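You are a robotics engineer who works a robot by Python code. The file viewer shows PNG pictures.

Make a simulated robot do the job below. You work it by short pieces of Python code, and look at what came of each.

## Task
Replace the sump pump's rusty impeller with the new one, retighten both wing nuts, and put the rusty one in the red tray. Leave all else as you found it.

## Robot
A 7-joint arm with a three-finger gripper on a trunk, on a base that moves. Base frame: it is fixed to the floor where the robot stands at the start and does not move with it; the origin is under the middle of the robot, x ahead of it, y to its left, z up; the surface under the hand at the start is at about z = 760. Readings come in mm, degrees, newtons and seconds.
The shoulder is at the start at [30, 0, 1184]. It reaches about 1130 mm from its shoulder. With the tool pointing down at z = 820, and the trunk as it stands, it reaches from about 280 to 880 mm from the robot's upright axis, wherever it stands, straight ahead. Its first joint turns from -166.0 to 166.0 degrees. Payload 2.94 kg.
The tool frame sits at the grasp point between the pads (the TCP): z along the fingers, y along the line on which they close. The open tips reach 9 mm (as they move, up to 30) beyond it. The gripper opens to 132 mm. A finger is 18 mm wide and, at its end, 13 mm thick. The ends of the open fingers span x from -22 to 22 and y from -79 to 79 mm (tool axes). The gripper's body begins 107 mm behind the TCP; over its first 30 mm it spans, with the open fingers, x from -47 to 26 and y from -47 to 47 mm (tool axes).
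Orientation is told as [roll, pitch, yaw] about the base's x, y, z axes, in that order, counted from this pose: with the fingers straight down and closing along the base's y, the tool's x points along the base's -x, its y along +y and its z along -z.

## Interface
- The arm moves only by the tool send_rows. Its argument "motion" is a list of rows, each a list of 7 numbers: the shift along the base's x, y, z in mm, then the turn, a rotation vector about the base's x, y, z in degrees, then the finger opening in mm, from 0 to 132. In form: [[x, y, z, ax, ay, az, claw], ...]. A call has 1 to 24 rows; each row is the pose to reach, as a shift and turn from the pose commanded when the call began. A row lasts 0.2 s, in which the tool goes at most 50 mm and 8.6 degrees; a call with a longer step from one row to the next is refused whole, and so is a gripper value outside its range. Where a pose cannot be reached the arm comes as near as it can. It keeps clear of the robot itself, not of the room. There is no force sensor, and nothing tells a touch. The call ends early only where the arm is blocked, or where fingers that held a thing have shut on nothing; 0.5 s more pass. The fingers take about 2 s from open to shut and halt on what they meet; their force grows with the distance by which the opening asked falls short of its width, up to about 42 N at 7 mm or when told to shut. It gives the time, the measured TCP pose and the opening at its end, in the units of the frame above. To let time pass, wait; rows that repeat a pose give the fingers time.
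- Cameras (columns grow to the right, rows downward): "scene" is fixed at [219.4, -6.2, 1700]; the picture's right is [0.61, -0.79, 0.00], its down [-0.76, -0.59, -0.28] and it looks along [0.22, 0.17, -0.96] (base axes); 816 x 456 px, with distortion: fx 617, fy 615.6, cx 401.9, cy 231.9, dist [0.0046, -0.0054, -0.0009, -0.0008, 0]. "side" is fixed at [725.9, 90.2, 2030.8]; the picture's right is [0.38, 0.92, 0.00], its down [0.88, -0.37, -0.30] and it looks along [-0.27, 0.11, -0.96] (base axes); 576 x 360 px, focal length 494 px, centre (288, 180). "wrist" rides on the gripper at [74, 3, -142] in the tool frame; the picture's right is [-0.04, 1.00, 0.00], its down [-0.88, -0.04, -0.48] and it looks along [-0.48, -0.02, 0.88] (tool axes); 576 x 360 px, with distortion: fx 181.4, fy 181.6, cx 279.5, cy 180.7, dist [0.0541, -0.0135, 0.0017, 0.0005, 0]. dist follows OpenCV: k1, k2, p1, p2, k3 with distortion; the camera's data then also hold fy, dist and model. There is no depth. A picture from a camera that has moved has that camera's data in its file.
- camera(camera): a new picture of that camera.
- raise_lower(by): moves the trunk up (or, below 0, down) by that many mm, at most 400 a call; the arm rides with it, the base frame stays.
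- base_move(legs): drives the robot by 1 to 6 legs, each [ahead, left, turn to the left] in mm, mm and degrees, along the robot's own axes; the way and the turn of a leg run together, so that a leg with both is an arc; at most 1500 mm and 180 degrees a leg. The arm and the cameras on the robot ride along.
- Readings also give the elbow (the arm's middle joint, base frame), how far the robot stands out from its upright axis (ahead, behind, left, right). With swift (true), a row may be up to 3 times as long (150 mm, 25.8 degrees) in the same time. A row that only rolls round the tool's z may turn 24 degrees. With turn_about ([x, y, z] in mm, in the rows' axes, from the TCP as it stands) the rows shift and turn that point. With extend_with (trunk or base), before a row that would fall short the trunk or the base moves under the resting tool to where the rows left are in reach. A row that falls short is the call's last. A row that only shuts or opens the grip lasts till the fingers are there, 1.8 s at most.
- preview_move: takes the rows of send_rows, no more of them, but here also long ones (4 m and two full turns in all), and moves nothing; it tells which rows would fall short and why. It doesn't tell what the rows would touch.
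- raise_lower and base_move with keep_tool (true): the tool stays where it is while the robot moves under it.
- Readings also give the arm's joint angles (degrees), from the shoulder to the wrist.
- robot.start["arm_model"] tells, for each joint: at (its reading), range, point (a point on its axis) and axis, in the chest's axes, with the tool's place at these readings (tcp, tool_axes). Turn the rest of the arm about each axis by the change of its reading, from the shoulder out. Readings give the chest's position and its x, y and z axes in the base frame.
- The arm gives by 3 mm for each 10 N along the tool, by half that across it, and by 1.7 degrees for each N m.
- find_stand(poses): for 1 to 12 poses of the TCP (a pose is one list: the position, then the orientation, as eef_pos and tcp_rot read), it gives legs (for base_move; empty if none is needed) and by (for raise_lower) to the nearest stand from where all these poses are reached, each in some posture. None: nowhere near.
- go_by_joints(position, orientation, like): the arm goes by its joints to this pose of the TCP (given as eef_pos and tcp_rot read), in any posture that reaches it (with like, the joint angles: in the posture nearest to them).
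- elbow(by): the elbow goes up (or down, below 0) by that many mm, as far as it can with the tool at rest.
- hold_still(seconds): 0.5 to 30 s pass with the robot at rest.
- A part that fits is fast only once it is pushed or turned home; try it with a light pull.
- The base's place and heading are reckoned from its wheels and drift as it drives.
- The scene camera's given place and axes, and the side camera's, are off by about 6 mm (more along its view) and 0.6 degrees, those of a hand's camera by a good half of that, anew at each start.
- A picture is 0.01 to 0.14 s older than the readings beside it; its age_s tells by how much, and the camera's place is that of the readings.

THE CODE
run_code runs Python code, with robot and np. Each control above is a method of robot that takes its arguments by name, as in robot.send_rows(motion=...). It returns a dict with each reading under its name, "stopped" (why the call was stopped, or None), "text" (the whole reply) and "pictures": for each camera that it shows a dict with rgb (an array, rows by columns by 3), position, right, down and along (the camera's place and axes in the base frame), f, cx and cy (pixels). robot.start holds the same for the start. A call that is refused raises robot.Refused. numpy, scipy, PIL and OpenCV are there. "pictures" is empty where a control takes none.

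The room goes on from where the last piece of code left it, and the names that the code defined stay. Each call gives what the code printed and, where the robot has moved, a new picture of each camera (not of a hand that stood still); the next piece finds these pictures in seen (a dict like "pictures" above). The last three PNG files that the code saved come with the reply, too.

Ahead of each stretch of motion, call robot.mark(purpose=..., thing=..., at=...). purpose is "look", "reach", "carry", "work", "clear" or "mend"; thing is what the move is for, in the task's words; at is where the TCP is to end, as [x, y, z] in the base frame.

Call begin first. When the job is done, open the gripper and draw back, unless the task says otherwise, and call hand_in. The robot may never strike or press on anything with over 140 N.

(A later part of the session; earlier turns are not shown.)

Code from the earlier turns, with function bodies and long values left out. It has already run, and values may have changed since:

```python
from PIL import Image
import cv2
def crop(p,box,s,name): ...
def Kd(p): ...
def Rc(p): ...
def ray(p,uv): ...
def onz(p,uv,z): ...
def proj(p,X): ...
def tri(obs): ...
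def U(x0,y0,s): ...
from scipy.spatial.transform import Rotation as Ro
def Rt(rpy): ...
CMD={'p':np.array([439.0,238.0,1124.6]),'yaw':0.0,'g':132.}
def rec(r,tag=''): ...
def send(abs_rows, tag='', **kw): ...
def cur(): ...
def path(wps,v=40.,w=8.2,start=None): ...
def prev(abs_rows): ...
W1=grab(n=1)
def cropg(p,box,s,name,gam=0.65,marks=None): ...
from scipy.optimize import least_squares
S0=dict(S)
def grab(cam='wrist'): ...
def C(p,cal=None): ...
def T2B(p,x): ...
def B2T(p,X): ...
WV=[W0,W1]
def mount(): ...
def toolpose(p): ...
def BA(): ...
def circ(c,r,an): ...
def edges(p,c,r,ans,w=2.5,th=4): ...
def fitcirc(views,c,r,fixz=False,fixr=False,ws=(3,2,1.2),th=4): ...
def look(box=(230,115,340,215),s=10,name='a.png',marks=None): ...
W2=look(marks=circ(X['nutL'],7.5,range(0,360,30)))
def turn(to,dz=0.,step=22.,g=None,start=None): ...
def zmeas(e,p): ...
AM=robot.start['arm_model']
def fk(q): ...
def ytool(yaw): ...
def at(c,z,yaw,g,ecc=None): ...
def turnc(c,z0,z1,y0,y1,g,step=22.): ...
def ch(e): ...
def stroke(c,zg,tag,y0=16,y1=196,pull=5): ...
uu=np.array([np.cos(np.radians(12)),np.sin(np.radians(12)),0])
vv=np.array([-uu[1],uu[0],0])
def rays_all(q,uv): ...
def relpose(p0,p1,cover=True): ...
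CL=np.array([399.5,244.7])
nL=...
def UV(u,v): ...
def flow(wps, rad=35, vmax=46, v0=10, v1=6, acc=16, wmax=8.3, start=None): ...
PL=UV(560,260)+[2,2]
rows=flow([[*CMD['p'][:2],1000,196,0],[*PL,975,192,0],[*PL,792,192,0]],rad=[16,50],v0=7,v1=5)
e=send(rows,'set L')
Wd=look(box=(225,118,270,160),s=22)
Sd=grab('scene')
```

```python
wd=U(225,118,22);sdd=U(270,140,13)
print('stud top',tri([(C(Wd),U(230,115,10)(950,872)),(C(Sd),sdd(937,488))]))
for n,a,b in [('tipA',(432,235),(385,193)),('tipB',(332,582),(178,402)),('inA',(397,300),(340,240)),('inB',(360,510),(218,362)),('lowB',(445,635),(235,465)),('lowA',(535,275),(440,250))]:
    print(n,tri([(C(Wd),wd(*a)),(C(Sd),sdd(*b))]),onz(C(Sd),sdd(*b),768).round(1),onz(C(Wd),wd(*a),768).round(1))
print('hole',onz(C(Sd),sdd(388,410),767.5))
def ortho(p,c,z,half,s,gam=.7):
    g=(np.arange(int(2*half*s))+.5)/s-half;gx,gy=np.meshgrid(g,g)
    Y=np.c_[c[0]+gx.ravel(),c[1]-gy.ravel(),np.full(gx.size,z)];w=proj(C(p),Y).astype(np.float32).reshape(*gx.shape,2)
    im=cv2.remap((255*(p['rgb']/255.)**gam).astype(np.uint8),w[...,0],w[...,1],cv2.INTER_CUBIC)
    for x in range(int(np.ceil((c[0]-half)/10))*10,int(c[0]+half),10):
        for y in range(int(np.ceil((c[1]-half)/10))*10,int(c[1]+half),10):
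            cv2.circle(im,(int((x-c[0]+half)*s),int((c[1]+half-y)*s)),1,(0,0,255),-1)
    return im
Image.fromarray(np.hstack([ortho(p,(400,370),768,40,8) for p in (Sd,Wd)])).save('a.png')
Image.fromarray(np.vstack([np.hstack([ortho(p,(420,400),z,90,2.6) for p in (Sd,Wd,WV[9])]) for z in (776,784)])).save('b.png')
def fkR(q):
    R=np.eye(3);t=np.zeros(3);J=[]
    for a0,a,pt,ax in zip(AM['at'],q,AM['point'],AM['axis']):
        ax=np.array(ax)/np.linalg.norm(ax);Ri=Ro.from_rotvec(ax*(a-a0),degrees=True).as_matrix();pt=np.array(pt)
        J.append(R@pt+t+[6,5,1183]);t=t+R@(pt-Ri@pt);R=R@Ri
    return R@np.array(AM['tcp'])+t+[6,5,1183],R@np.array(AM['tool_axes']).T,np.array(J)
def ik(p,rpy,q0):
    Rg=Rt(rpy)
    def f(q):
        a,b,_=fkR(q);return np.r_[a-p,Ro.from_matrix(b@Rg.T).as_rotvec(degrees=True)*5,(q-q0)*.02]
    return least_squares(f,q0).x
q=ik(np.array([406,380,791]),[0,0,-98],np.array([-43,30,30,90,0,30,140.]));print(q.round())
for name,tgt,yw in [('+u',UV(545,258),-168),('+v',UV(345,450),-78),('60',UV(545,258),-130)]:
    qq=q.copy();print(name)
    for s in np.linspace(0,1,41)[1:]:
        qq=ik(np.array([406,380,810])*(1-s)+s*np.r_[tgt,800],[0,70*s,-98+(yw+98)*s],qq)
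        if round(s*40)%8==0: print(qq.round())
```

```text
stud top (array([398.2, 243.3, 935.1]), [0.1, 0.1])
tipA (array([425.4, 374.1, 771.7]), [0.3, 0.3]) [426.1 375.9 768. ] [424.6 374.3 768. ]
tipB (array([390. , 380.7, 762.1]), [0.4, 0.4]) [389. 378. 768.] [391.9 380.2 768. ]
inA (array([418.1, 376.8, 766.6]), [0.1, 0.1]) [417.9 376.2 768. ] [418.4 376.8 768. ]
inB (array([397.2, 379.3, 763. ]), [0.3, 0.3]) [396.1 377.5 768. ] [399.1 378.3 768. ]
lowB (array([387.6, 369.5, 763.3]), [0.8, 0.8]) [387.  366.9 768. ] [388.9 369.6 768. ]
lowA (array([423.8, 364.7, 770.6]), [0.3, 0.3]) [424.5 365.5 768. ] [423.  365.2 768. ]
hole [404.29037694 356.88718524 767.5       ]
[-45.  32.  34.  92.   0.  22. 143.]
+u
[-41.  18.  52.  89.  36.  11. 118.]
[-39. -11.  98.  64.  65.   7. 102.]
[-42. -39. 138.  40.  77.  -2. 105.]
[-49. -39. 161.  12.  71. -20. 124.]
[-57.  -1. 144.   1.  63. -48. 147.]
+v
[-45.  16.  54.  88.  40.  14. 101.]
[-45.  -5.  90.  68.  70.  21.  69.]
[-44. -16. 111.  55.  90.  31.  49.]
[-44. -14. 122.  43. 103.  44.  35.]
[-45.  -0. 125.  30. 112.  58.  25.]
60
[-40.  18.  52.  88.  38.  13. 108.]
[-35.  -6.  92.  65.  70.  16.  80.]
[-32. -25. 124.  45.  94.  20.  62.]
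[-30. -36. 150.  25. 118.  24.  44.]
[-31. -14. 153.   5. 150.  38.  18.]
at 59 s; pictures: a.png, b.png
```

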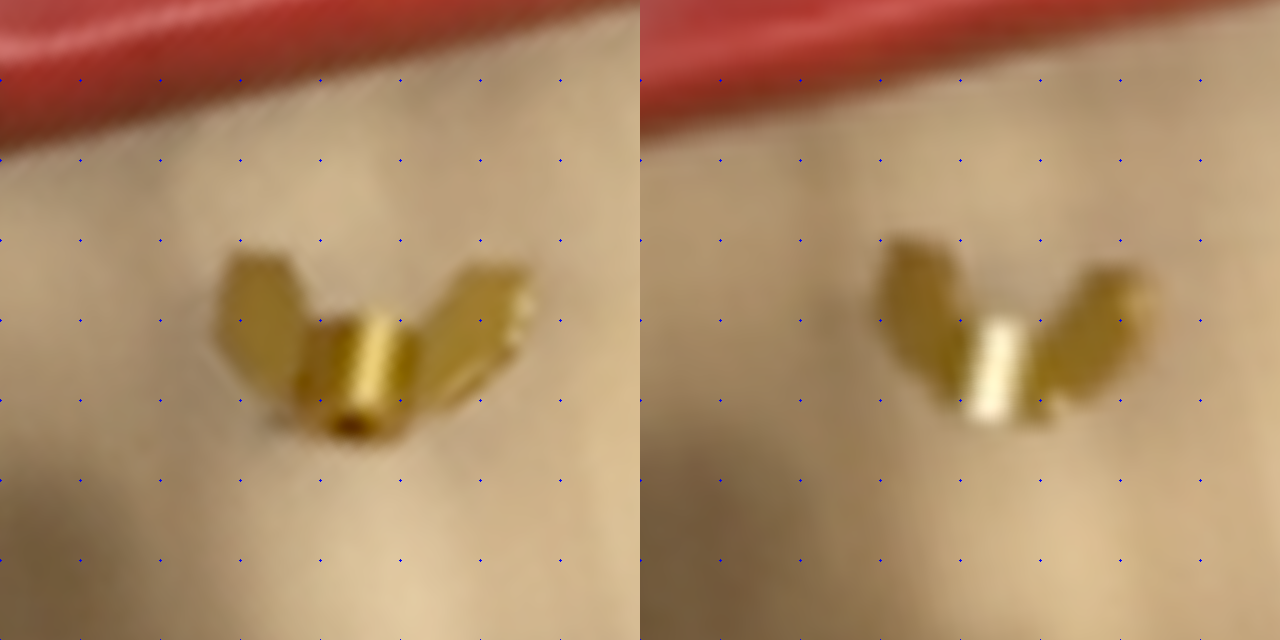

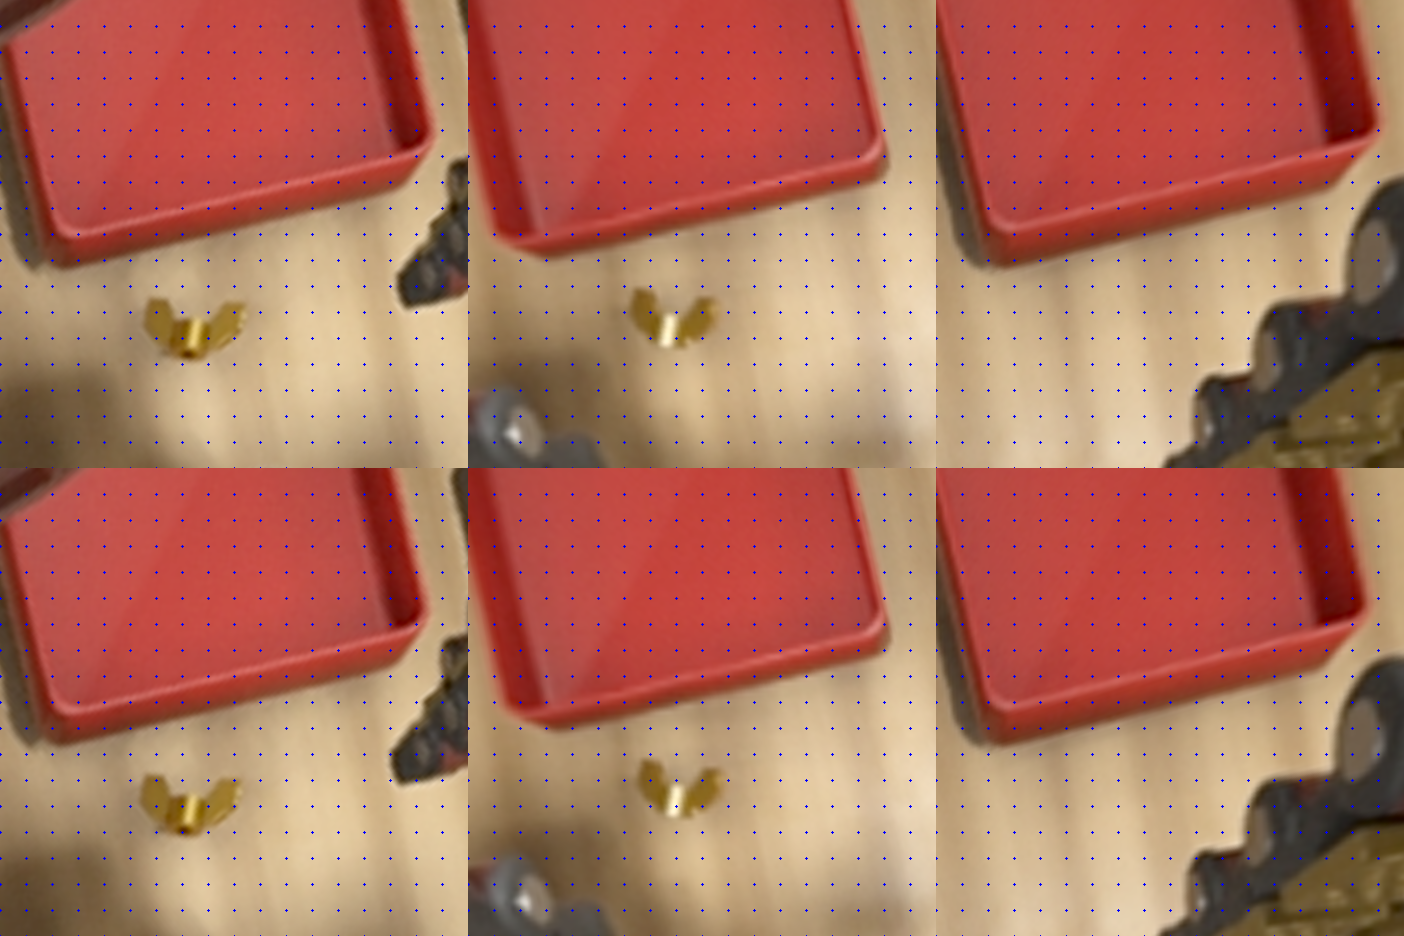

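```python
CMD['pitch']=0.;CMD['R']=Ro.from_euler('xyz',[0.17,-0.22,193.8],degrees=True)
def mk_rows(abs_rows):
    m=[]
    for a in abs_rows:
        R=Ro.from_euler('xyz',[0,a[5] if len(a)>5 else 0,a[3]],degrees=True)
        m.append([float(x) for x in (*(np.array(a[:3])-CMD['p']),*(R*CMD['R'].inv()).as_rotvec(degrees=True),a[4])])
    return m,R
def send(abs_rows,tag='',**kw):
    m,R=mk_rows(abs_rows);r=robot.send_rows(motion=m,**kw);a=abs_rows[-1]
    CMD.update(p=np.array(a[:3],float),yaw=float(a[3]),g=float(a[4]),pitch=float(a[5]) if len(a)>5 else 0.,R=R)
    if r['stopped'] and 'measured one' in r['stopped']:
        y=r['tcp_rot'][2];y0=-r['joint angles'][0]-r['joint angles'][6]-r['joint angles'][4]
        CMD.update(p=np.array(r['eef_pos']),yaw=y+360*round((y0-y)/360),pitch=r['tcp_rot'][1] if abs(r['tcp_rot'][1])>3 else 0.,R=Ro.from_euler('xyz',r['tcp_rot'],degrees=True))
    e=rec(r,tag);ch(e)
    if r['stopped']: raise RuntimeError(r['text'])
    return e
def ch(e):
    if not e.get('shown'): print('   chest',e['r']['chest position'],e['r']['chest axes'][2][:2],'off',(e['pos']-CMD['p']).round(1));e['shown']=1
def prev(abs_rows): print(robot.preview_move(motion=mk_rows(abs_rows)[0])['text'])
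G=np.array([408.6,381.0])
prev([[430,340,950,100,40],[420,360,920,0,40],[*G,830,-100,46],[*G,790,-100,46],[*G,822,-100,46],[*UV(350,330),822,-78,46],[*UV(350,385),822,-78,46,35],[*UV(350,450),793,-78,46,70]])
a=cur();b=np.array([*G,880,-100,48]);n=16
w=np.ones(n);w[[0,-1]]=.5;s=np.cumsum(w)/w.sum()
rows=[a+(b-a)*k for k in s]
for r_,k in zip(rows,s): r_[2]=a[2]+(b[2]-a[2])*k**2
rows+=[[*G,862,-100,48],[*G,842,-100,48],[*G,828,-100,48],[*G,822,-100,48]]
robot.mark(purpose='mend',thing='left wing nut',at=[*G,790])
e=send(rows,'over fallen',swift=True)
Wp=look(box=(215,105,355,215),s=9)
```

```text
would fall short: row 2, 3, 4, 5, 6, 7, 8 (row 2: joint 7 at its end (1 is at the shoulder); short by 20.0 mm and 143.0 degrees; another posture of the arm reaches the last pose; with extend_with the robot looks for a place from which the rows are in reach)
20 over fallen t 63.4 cmd [408.6 381.  822. ] -100.0 48.0 | pos [410.4, 381.1, 820.9] [0.1, -0.2, -100.2] open 49.0 q [-45.2, 26.5, 37.4, 90.9, -0.5, 25.1, 145.9] stop None
   chest [4.3, 4.3, 1186.3] [0.0038, 0.0042] off [ 1.8  0.1 -1.1]
view 24 tool [408.77 380.79 820.63] [   0.03   -0.2  -100.09] d [ 0.17 -0.21 -1.37]
at 63 s; pictures: scene, wrist, side, a.png
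```

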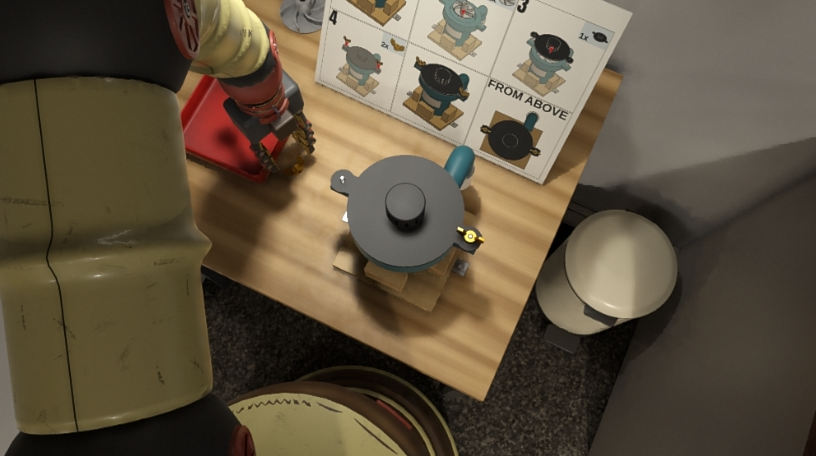

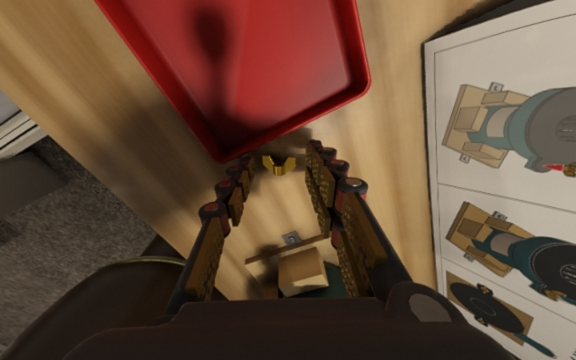

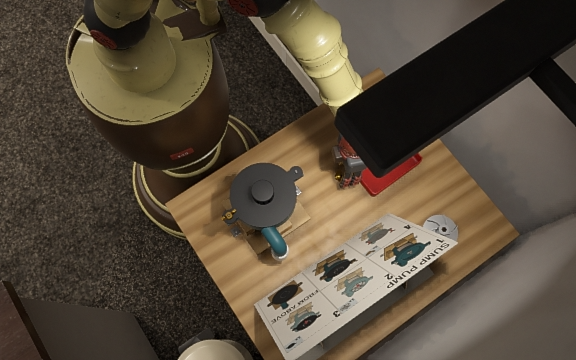

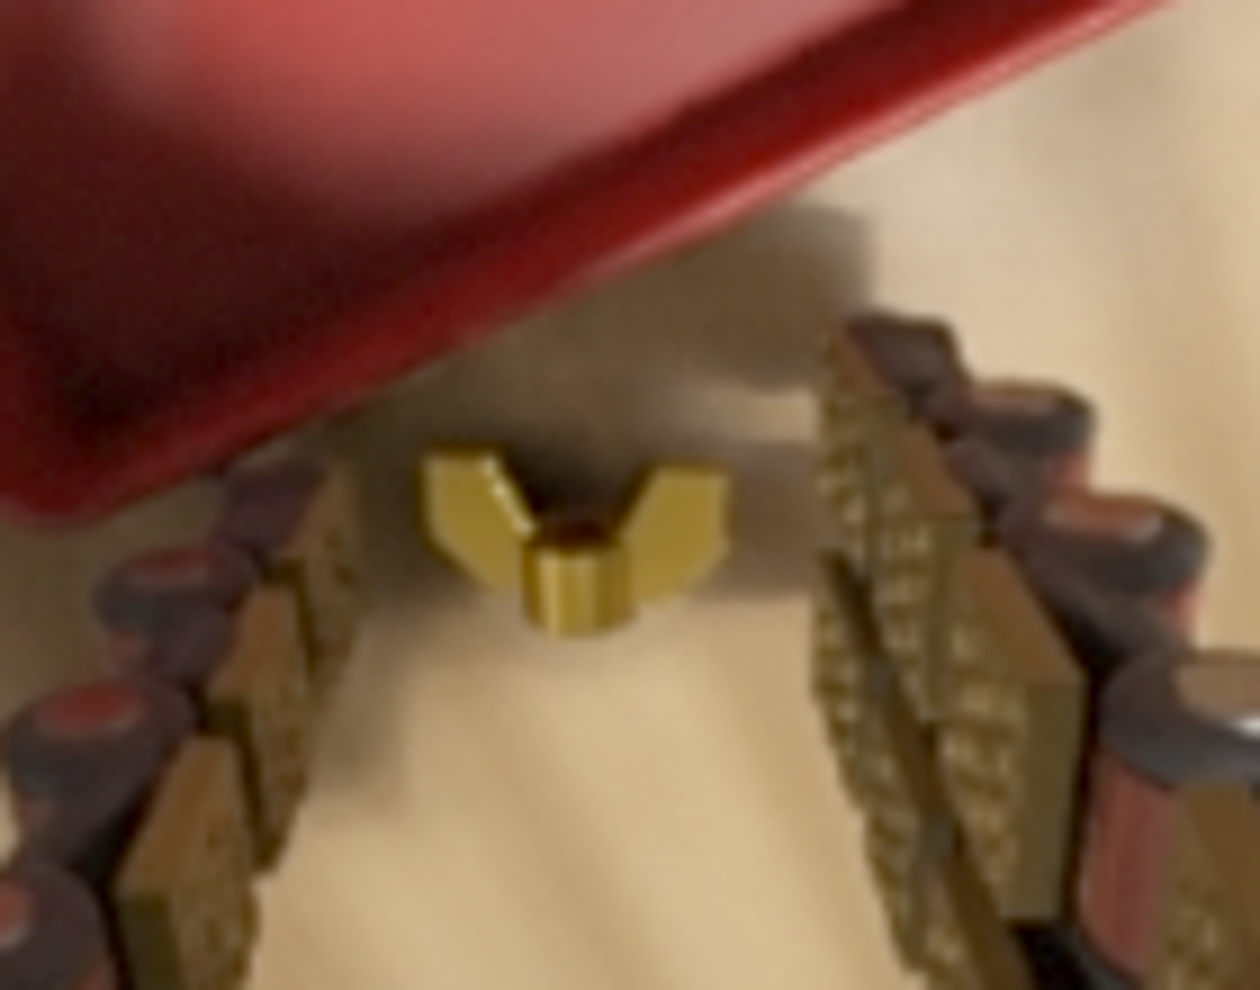

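```python
def mk_rows(abs_rows):
    m=[];last=np.zeros(3)
    for a in abs_rows:
        R=Ro.from_euler('xyz',[0,a[5] if len(a)>5 else 0,a[3]],degrees=True)
        rv=(R*CMD['R'].inv()).as_rotvec(degrees=True);n=np.linalg.norm(rv)
        if n>1:
            alt=rv*(n-360)/n
            if np.linalg.norm(alt-last)<np.linalg.norm(rv-last): rv=alt
        last=rv;m.append([float(x) for x in (*(np.array(a[:3])-CMD['p']),*rv,a[4])])
    return m,R
Wp=look(name=None);Sp=grab('scene');wp=U(215,105,9);t,R=toolpose(Wp)
for n,a,b,c in [('tipA',(432,235),(385,193),(729,471)),('tipB',(332,582),(178,402),(422,451)),('inA',(397,300),(340,240),(657,468)),('inB',(360,510),(218,362),(488,451)),('lowB',(445,635),(235,465),(432,528)),('lowA',(535,275),(440,250),(727,545))]:
    Y,err=tri([(C(Wd),wd(*a)),(C(Sd),sdd(*b)),(C(Wp),wp(*c))]);Y2,e2=tri([(C(Sd),sdd(*b)),(C(Wp),wp(*c))]);print(n,Y,err,Y2,e2,((Y2-t)@R).round(1))
def planez(pa,pb,c,half,zs):
    out=[]
    for z in zs:
        ims=[]
        for p in (pa,pb):
            g=np.arange(-half,half,1.);gx,gy=np.meshgrid(g,g);w=proj(C(p),np.c_[c[0]+gx.ravel(),c[1]+gy.ravel(),np.full(gx.size,z)]).astype(np.float32).reshape(*gx.shape,2)
            im=cv2.remap(np.log(p['rgb'].astype(np.float32).mean(2)+10),w[...,0],w[...,1],cv2.INTER_LINEAR);ims.append(cv2.GaussianBlur(im,(0,0),1.5)-cv2.GaussianBlur(im,(0,0),6))
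        out.append(np.corrcoef(ims[0].ravel(),ims[1].ravel())[0,1])
    return zs[int(np.argmax(out))],round(max(out),2)
zs=np.arange(750,770,.5)
for c in (UV(590,260),UV(585,200),UV(592,350)):
    print([planez(a,b,c,24,zs) for a,b in ((Wp,S0),(Wp,Wd),(Wp,W2),(Wp,W1))])
for uv in [(60,530),(300,425),(700,235)]: print('rim',[((onz(C(Wp),wp(*uv),z)-t)@R).round(1) for z in (780,784)])
prev([[*G,790,-100,46],[*G,822,-100,46],[*UV(350,330),822,-78,46],[*UV(350,385),822,-78,46,35],[*UV(350,450),793,-78,46,70]])
cropg(Sp,(240,100,340,190),11,'a.png');cropg(Sp,(265,0,335,45),14,'b.png')
```

```text
view 25 tool [408.84 380.8  820.64] [   0.03   -0.2  -100.09] d [ 0.24 -0.2  -1.36]
tipA [425.4 374.6 770.3] [0.6, 0.3, 0.3] [425.5 374.9 770.4] [0.0, 0.0] [-2.7 17.4 50.3]
tipB [389.5 381.4 760.7] [0.2, 1.0, 0.9] [389.6 381.4 760.5] [0.9, 0.9] [ -2.6 -19.1  60.1]
inA [417.8 376.4 767.8] [0.7, 0.2, 0.7] [417.5 376.2 768.2] [0.3, 0.3] [-2.8  9.3 52.5]
inB [397.  379.9 761.4] [0.7, 0.4, 0.5] [397.1 380.3 761.4] [0.3, 0.3] [ -2.3 -11.5  59.2]
lowB [387.3 370.6 760.5] [1.1, 1.3, 0.8] [387.8 370.7 759.4] [0.9, 0.9] [-13.4 -19.   61.3]
lowA [423.7 365.  769.7] [0.3, 0.4, 0.2] [423.9 365.  769.4] [0.3, 0.3] [-12.7  17.6  51.3]
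[(np.float64(753.5), np.float64(0.95)), (np.float64(755.5), np.float64(0.7)), (np.float64(768.5), np.float64(0.94)), (np.float64(750.0), np.float64(0.89))]
[(np.float64(756.5), np.float64(0.86)), (np.float64(753.5), np.float64(0.39)), (np.float64(767.5), np.float64(0.89)), (np.float64(765.0), np.float64(0.72))]
numpy/lib/_function_base_impl.py:3065: RuntimeWarning: invalid value encountered in divide
  c /= stddev[:, None]
numpy/lib/_function_base_impl.py:3066: RuntimeWarning: invalid value encountered in divide
  c /= stddev[None, :]
[(np.float64(750.0), np.float64(0.15)), (np.float64(769.5), np.float64(0.03)), (np.float64(750.0), np.float64(nan)), (np.float64(751.5), np.float64(0.0))]
rim [array([ -2.6, -59.7,  40.6]), array([ -0.9, -58.3,  36.6])]
rim [array([  8.7, -30.8,  40.6]), array([ 10.2, -30.1,  36.6])]
rim [array([27.6, 13.6, 40.5]), array([28.6, 13.4, 36.5])]
every row is in reach
at 63 s; pictures: scene, wrist, side, a.png, b.png
```

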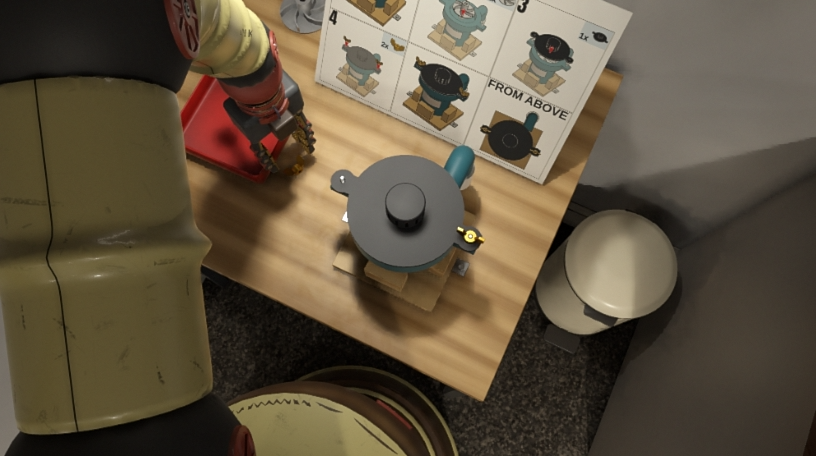

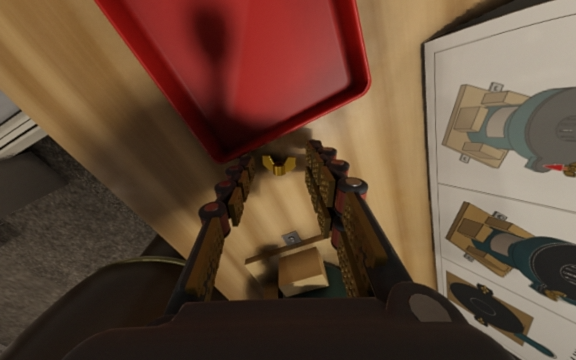

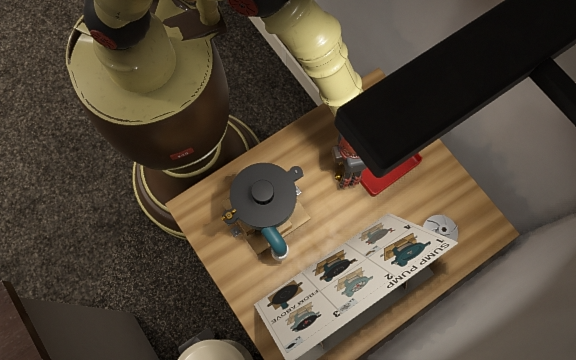

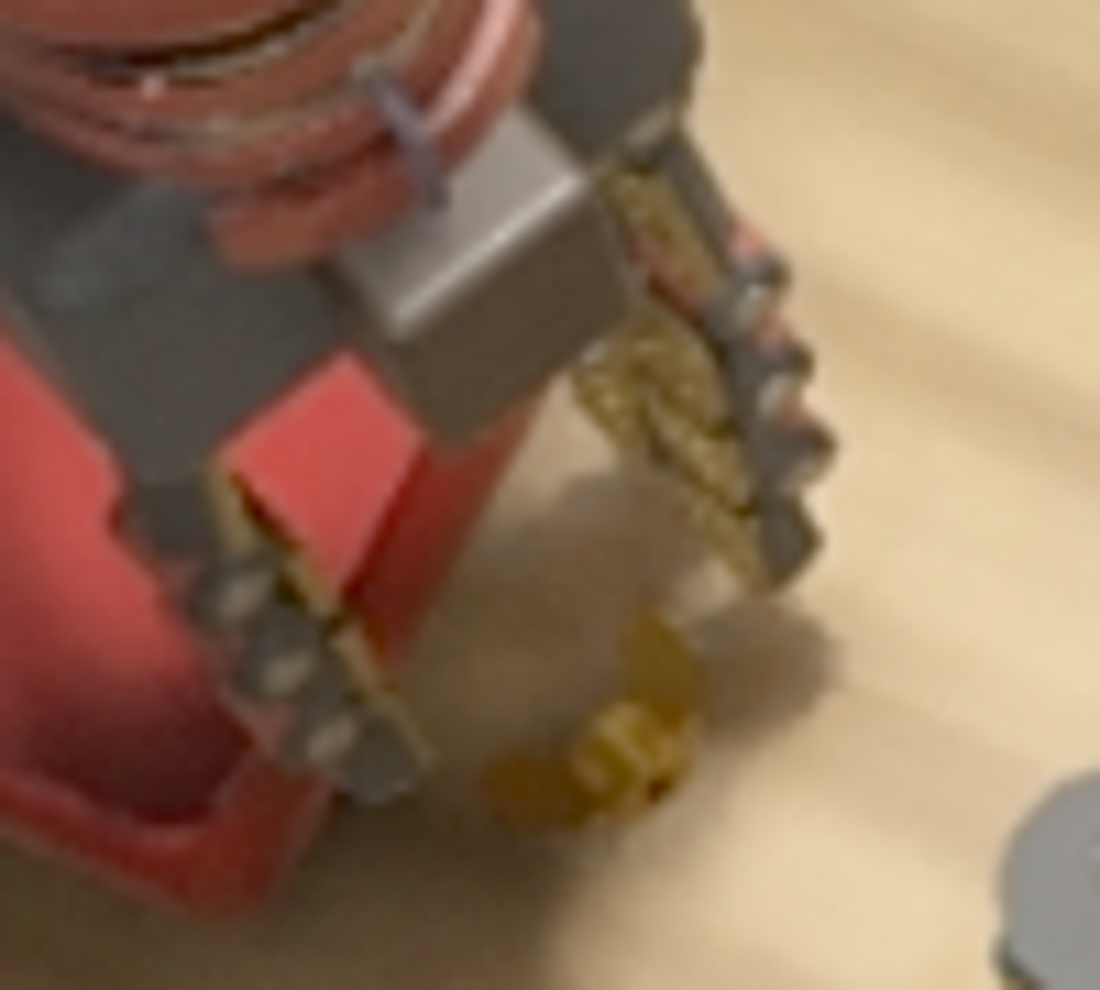

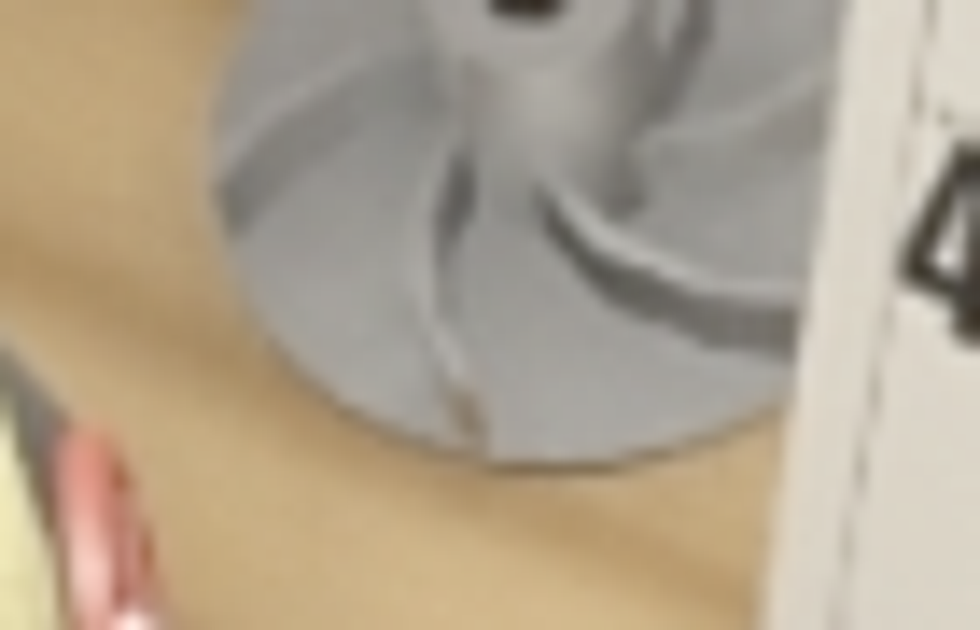

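```python
def xtool(yaw): return -np.array([np.cos(np.radians(yaw)),np.sin(np.radians(yaw))])
G2=G-3.8*xtool(-100)+0.4*ytool(-100)
e=send([[*G2,818,-100,42],[*G2,812,-100,42],[*G2,805,-100,42],[*G2,798,-100,42],[*G2,793,-100,42],[*G2,790,-100,42]],'down fallen')
Wq=look(box=(215,105,355,215),s=9);Sq=grab('scene');cropg(Sq,(240,100,340,190),11,'b.png')
```

```text
21 down fallen t 64.9 cmd [408.3 377.2 790. ] -100.0 42.0 | pos [408.6, 376.8, 788.8] [0.0, -0.4, -100.2] open 41.8 q [-45.1, 29.4, 38.6, 89.4, -0.6, 22.6, 145.8] stop None
   chest [4.4, 4.4, 1186.3] [0.0039, 0.0043] off [ 0.3 -0.4 -1.2]
view 26 tool [407.25 378.48 790.31] [  -0.03   -0.3  -100.2 ] d [-1.08  1.29  0.31]
at 65 s; pictures: scene, wrist, side, a.png, b.png
```

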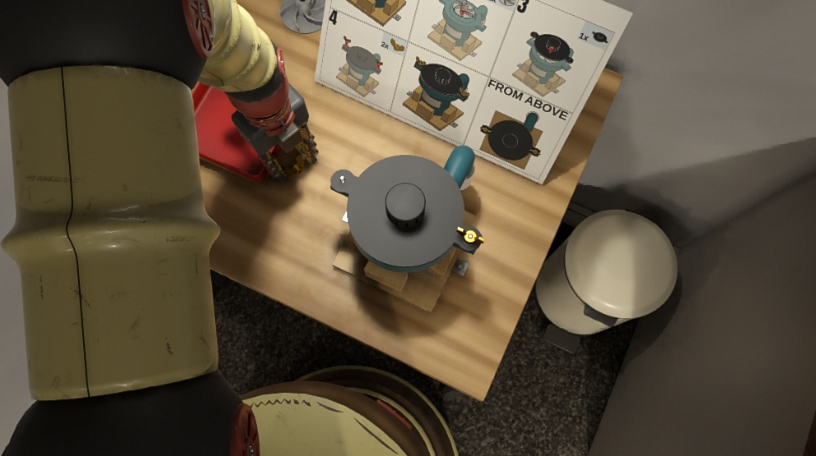

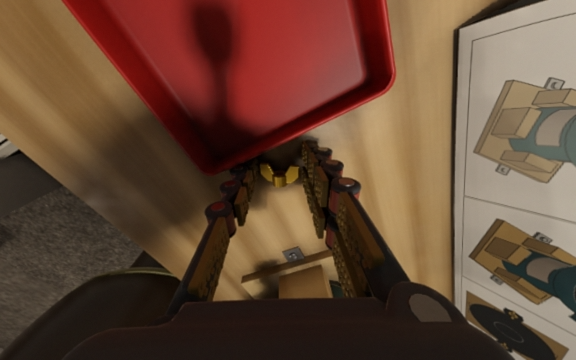

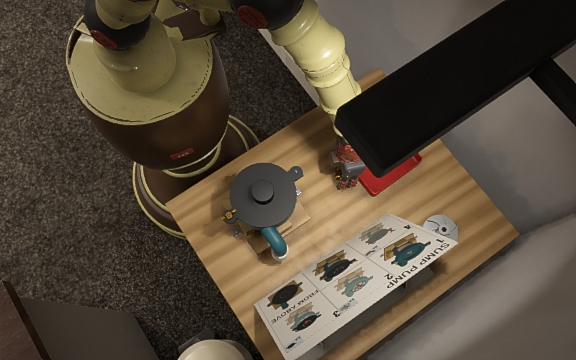

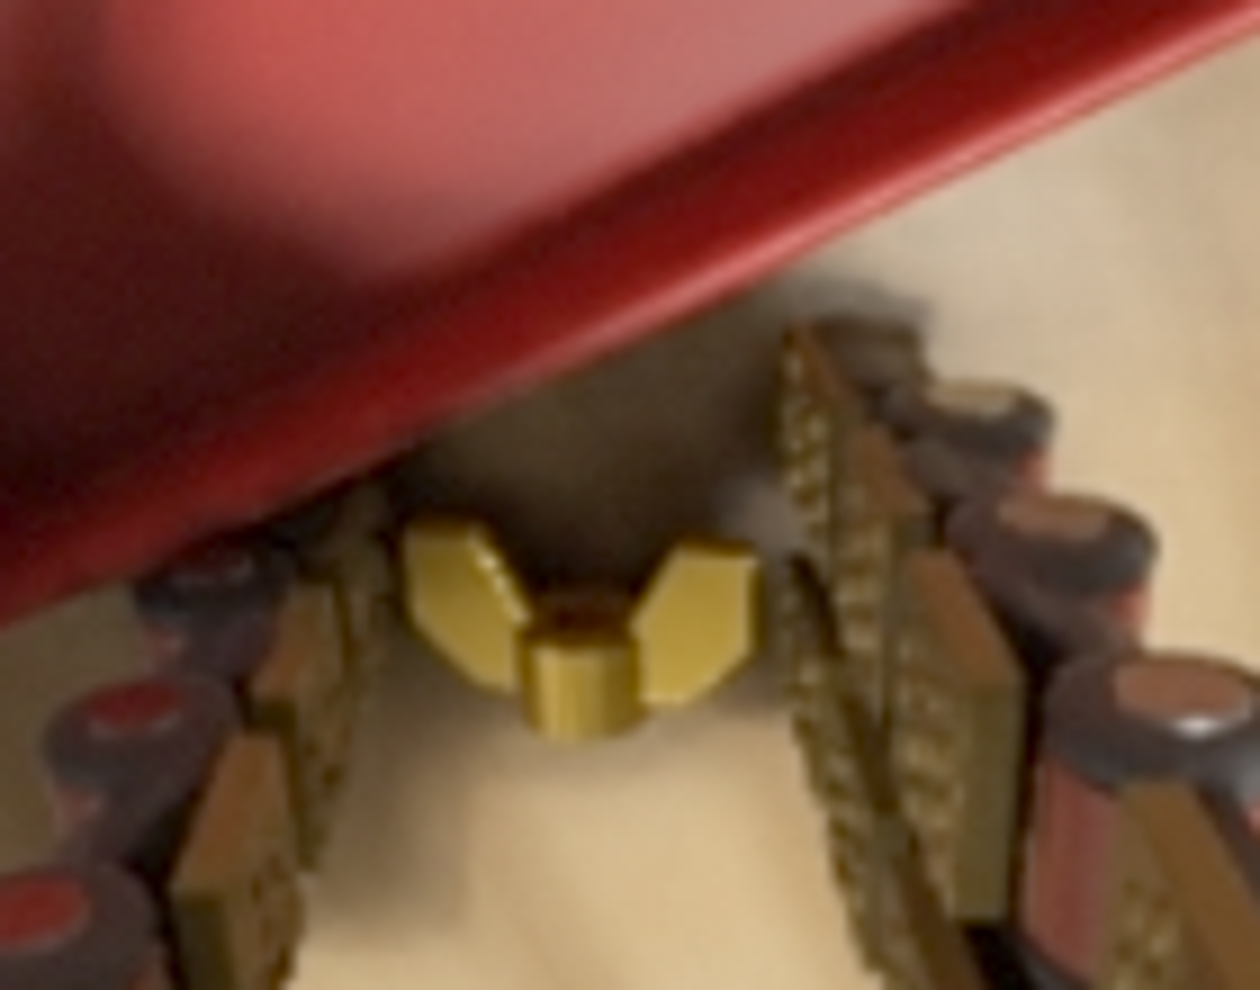

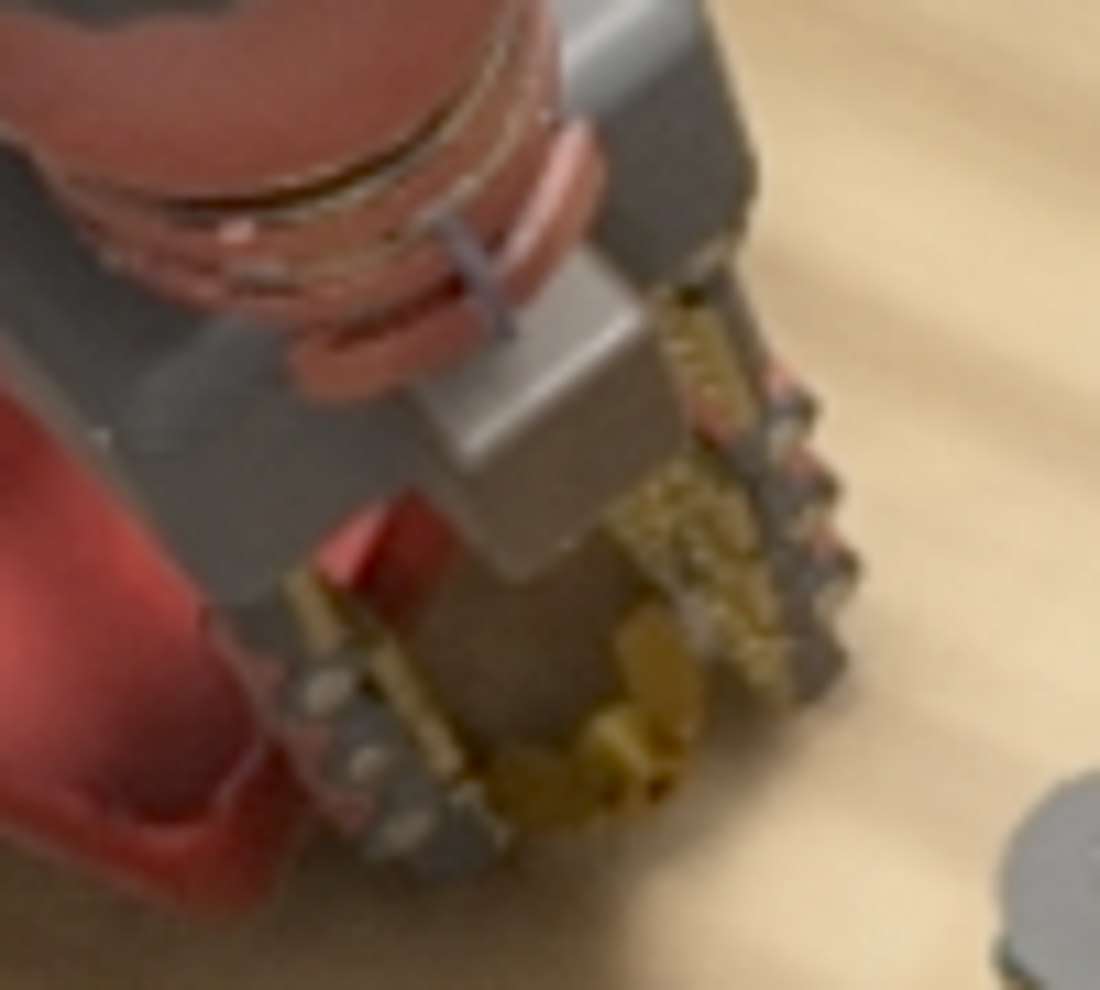

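```python
e=send([[*G2,787,-100,42]],'touch')
import time;time.sleep(.4)
Wq=look(box=(215,105,355,215),s=9);Sq=grab('scene');cropg(Sq,(240,100,340,190),11,'b.png')
def intool(p,uv,zt):
    t,R=toolpose(p);o,v=ray(C(p),uv);o=(o-t)@R;v=v@R;return o+v*(zt-o[2])/v[2]
```

```text
22 touch t 65.3 cmd [408.3 377.2 787. ] -100.0 42.0 | pos [408.4, 376.6, 788.7] [0.1, -0.2, -100.2] open 42.4 q [-45.1, 29.5, 38.6, 89.2, -0.5, 22.5, 145.7] stop None
   chest [3.4, 3.0, 1185.2] [0.003, 0.0033] off [ 0.1 -0.6  1.7]
view 27 tool [408.08 375.94 790.02] [   0.05   -0.35 -100.24] d [-0.25 -1.25  3.02]
at 65 s; pictures: scene, wrist, side, a.png, b.png
```

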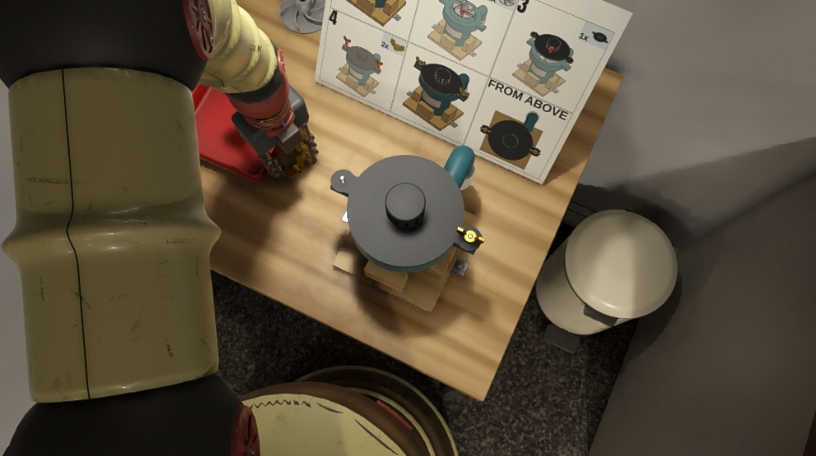

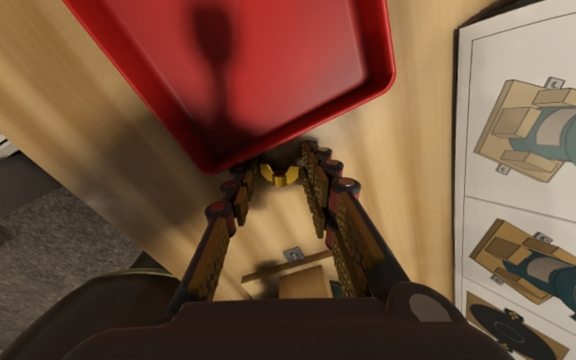

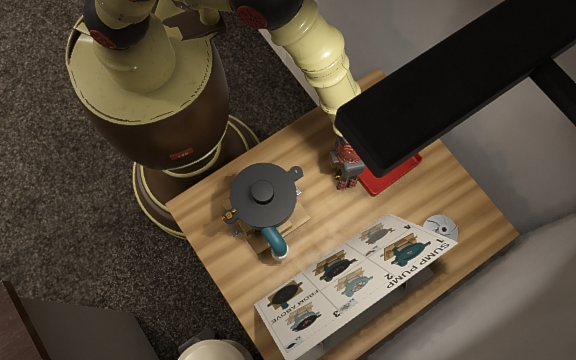

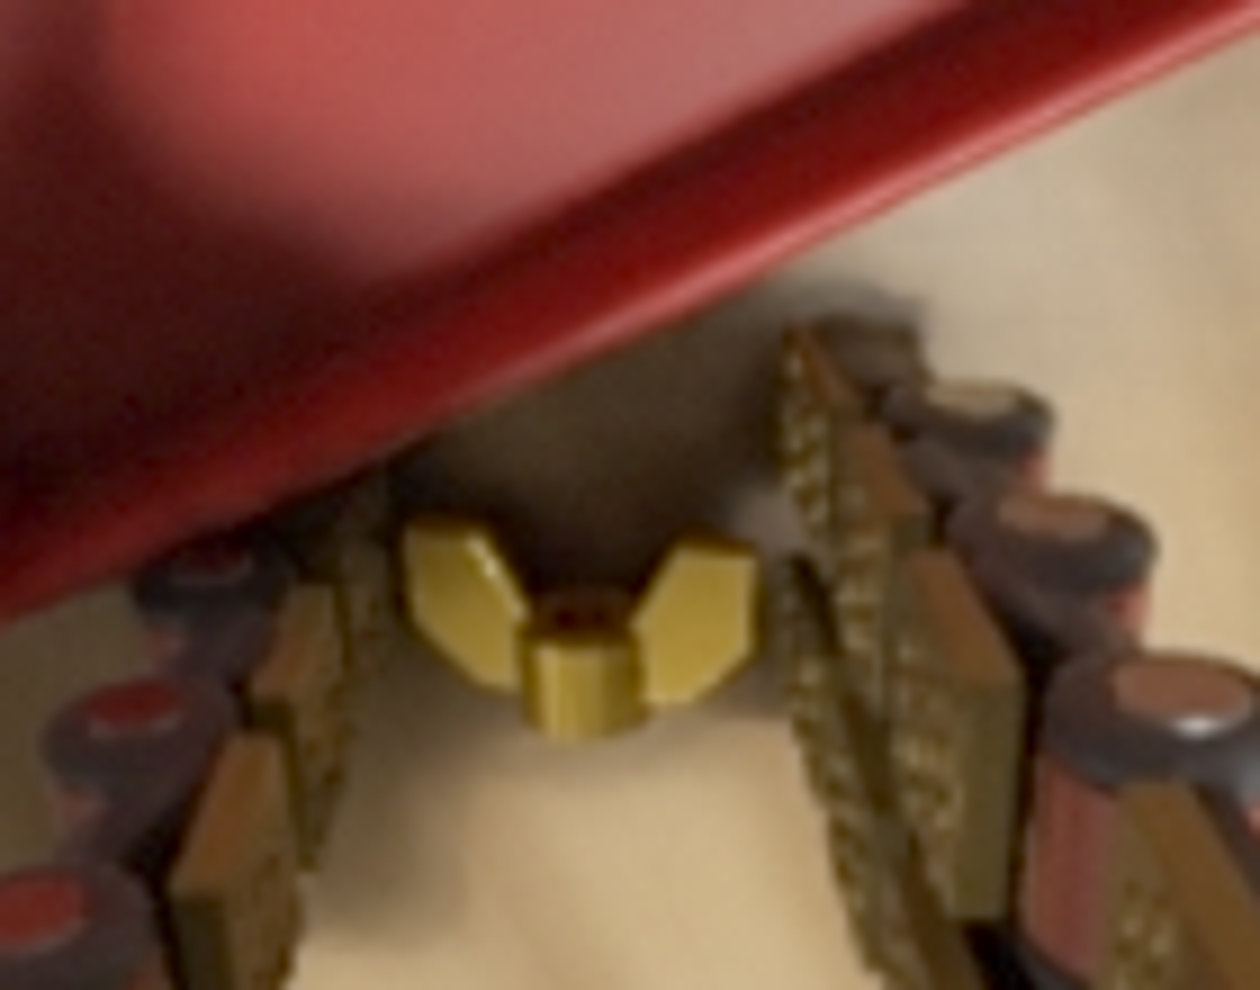

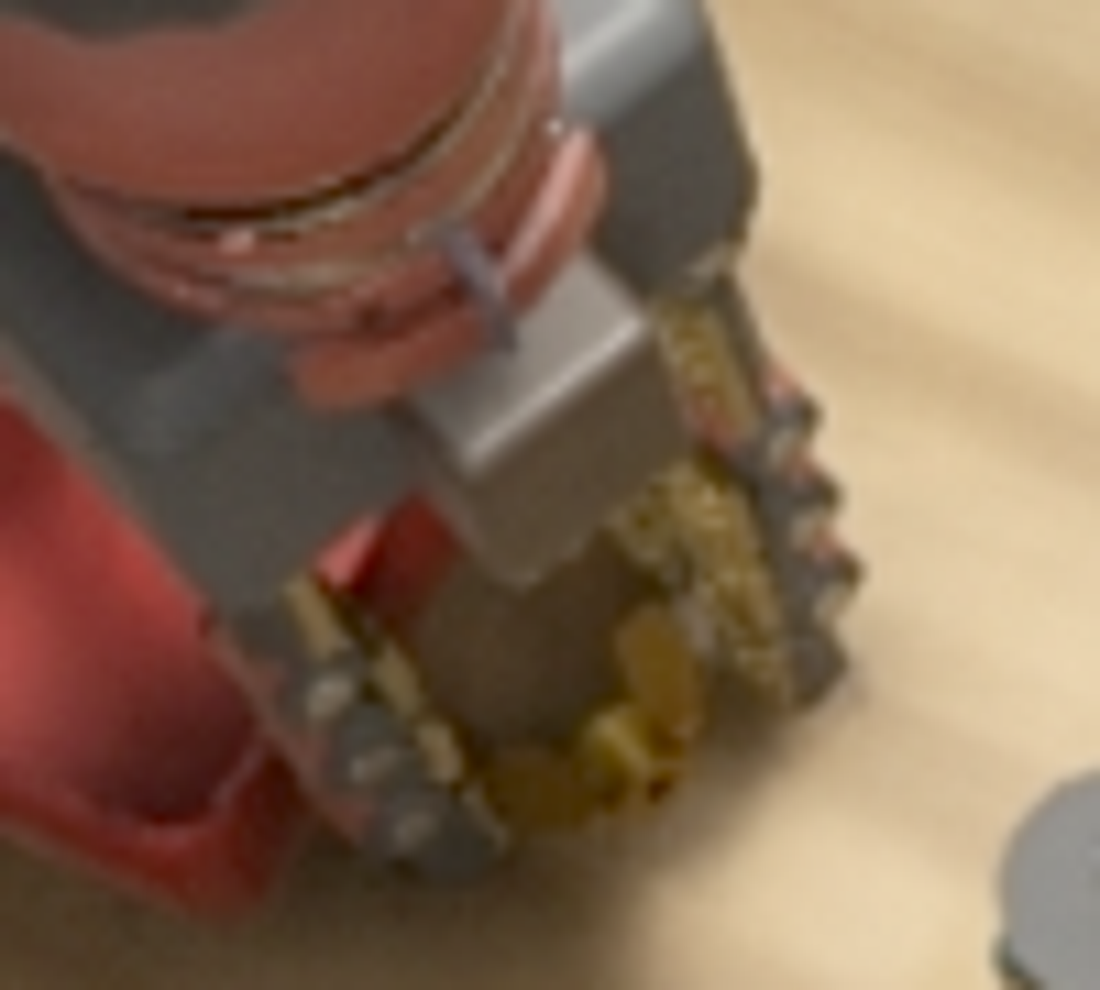

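```python
e=send([[*G2,790.4,-100,42],[*G2,790.4,-100,34.3],[*G2,792,-100,34.3],[*G2,796,-100,34.3]],'pinch')
Wq=look(box=(215,105,355,215),s=9);Sq=grab('scene');cropg(Sq,(240,100,340,190),11,'b.png')
```

```text
23 pinch t 67.1 cmd [408.3 377.2 796. ] -100.0 34.3 | pos [407.7, 378.8, 795.3] [0.4, -0.1, -100.3] open 37.2 q [-45.1, 28.7, 38.6, 89.8, -0.7, 22.4, 145.9] stop None
   chest [5.6, 5.1, 1186.7] [0.0038, 0.0042] off [-0.6  1.6 -0.7]
view 28 tool [408.17 377.49 795.08] [   0.33   -0.1  -100.23] d [-0.16  0.3  -0.92]
at 67 s; pictures: scene, wrist, side, a.png, b.png
```

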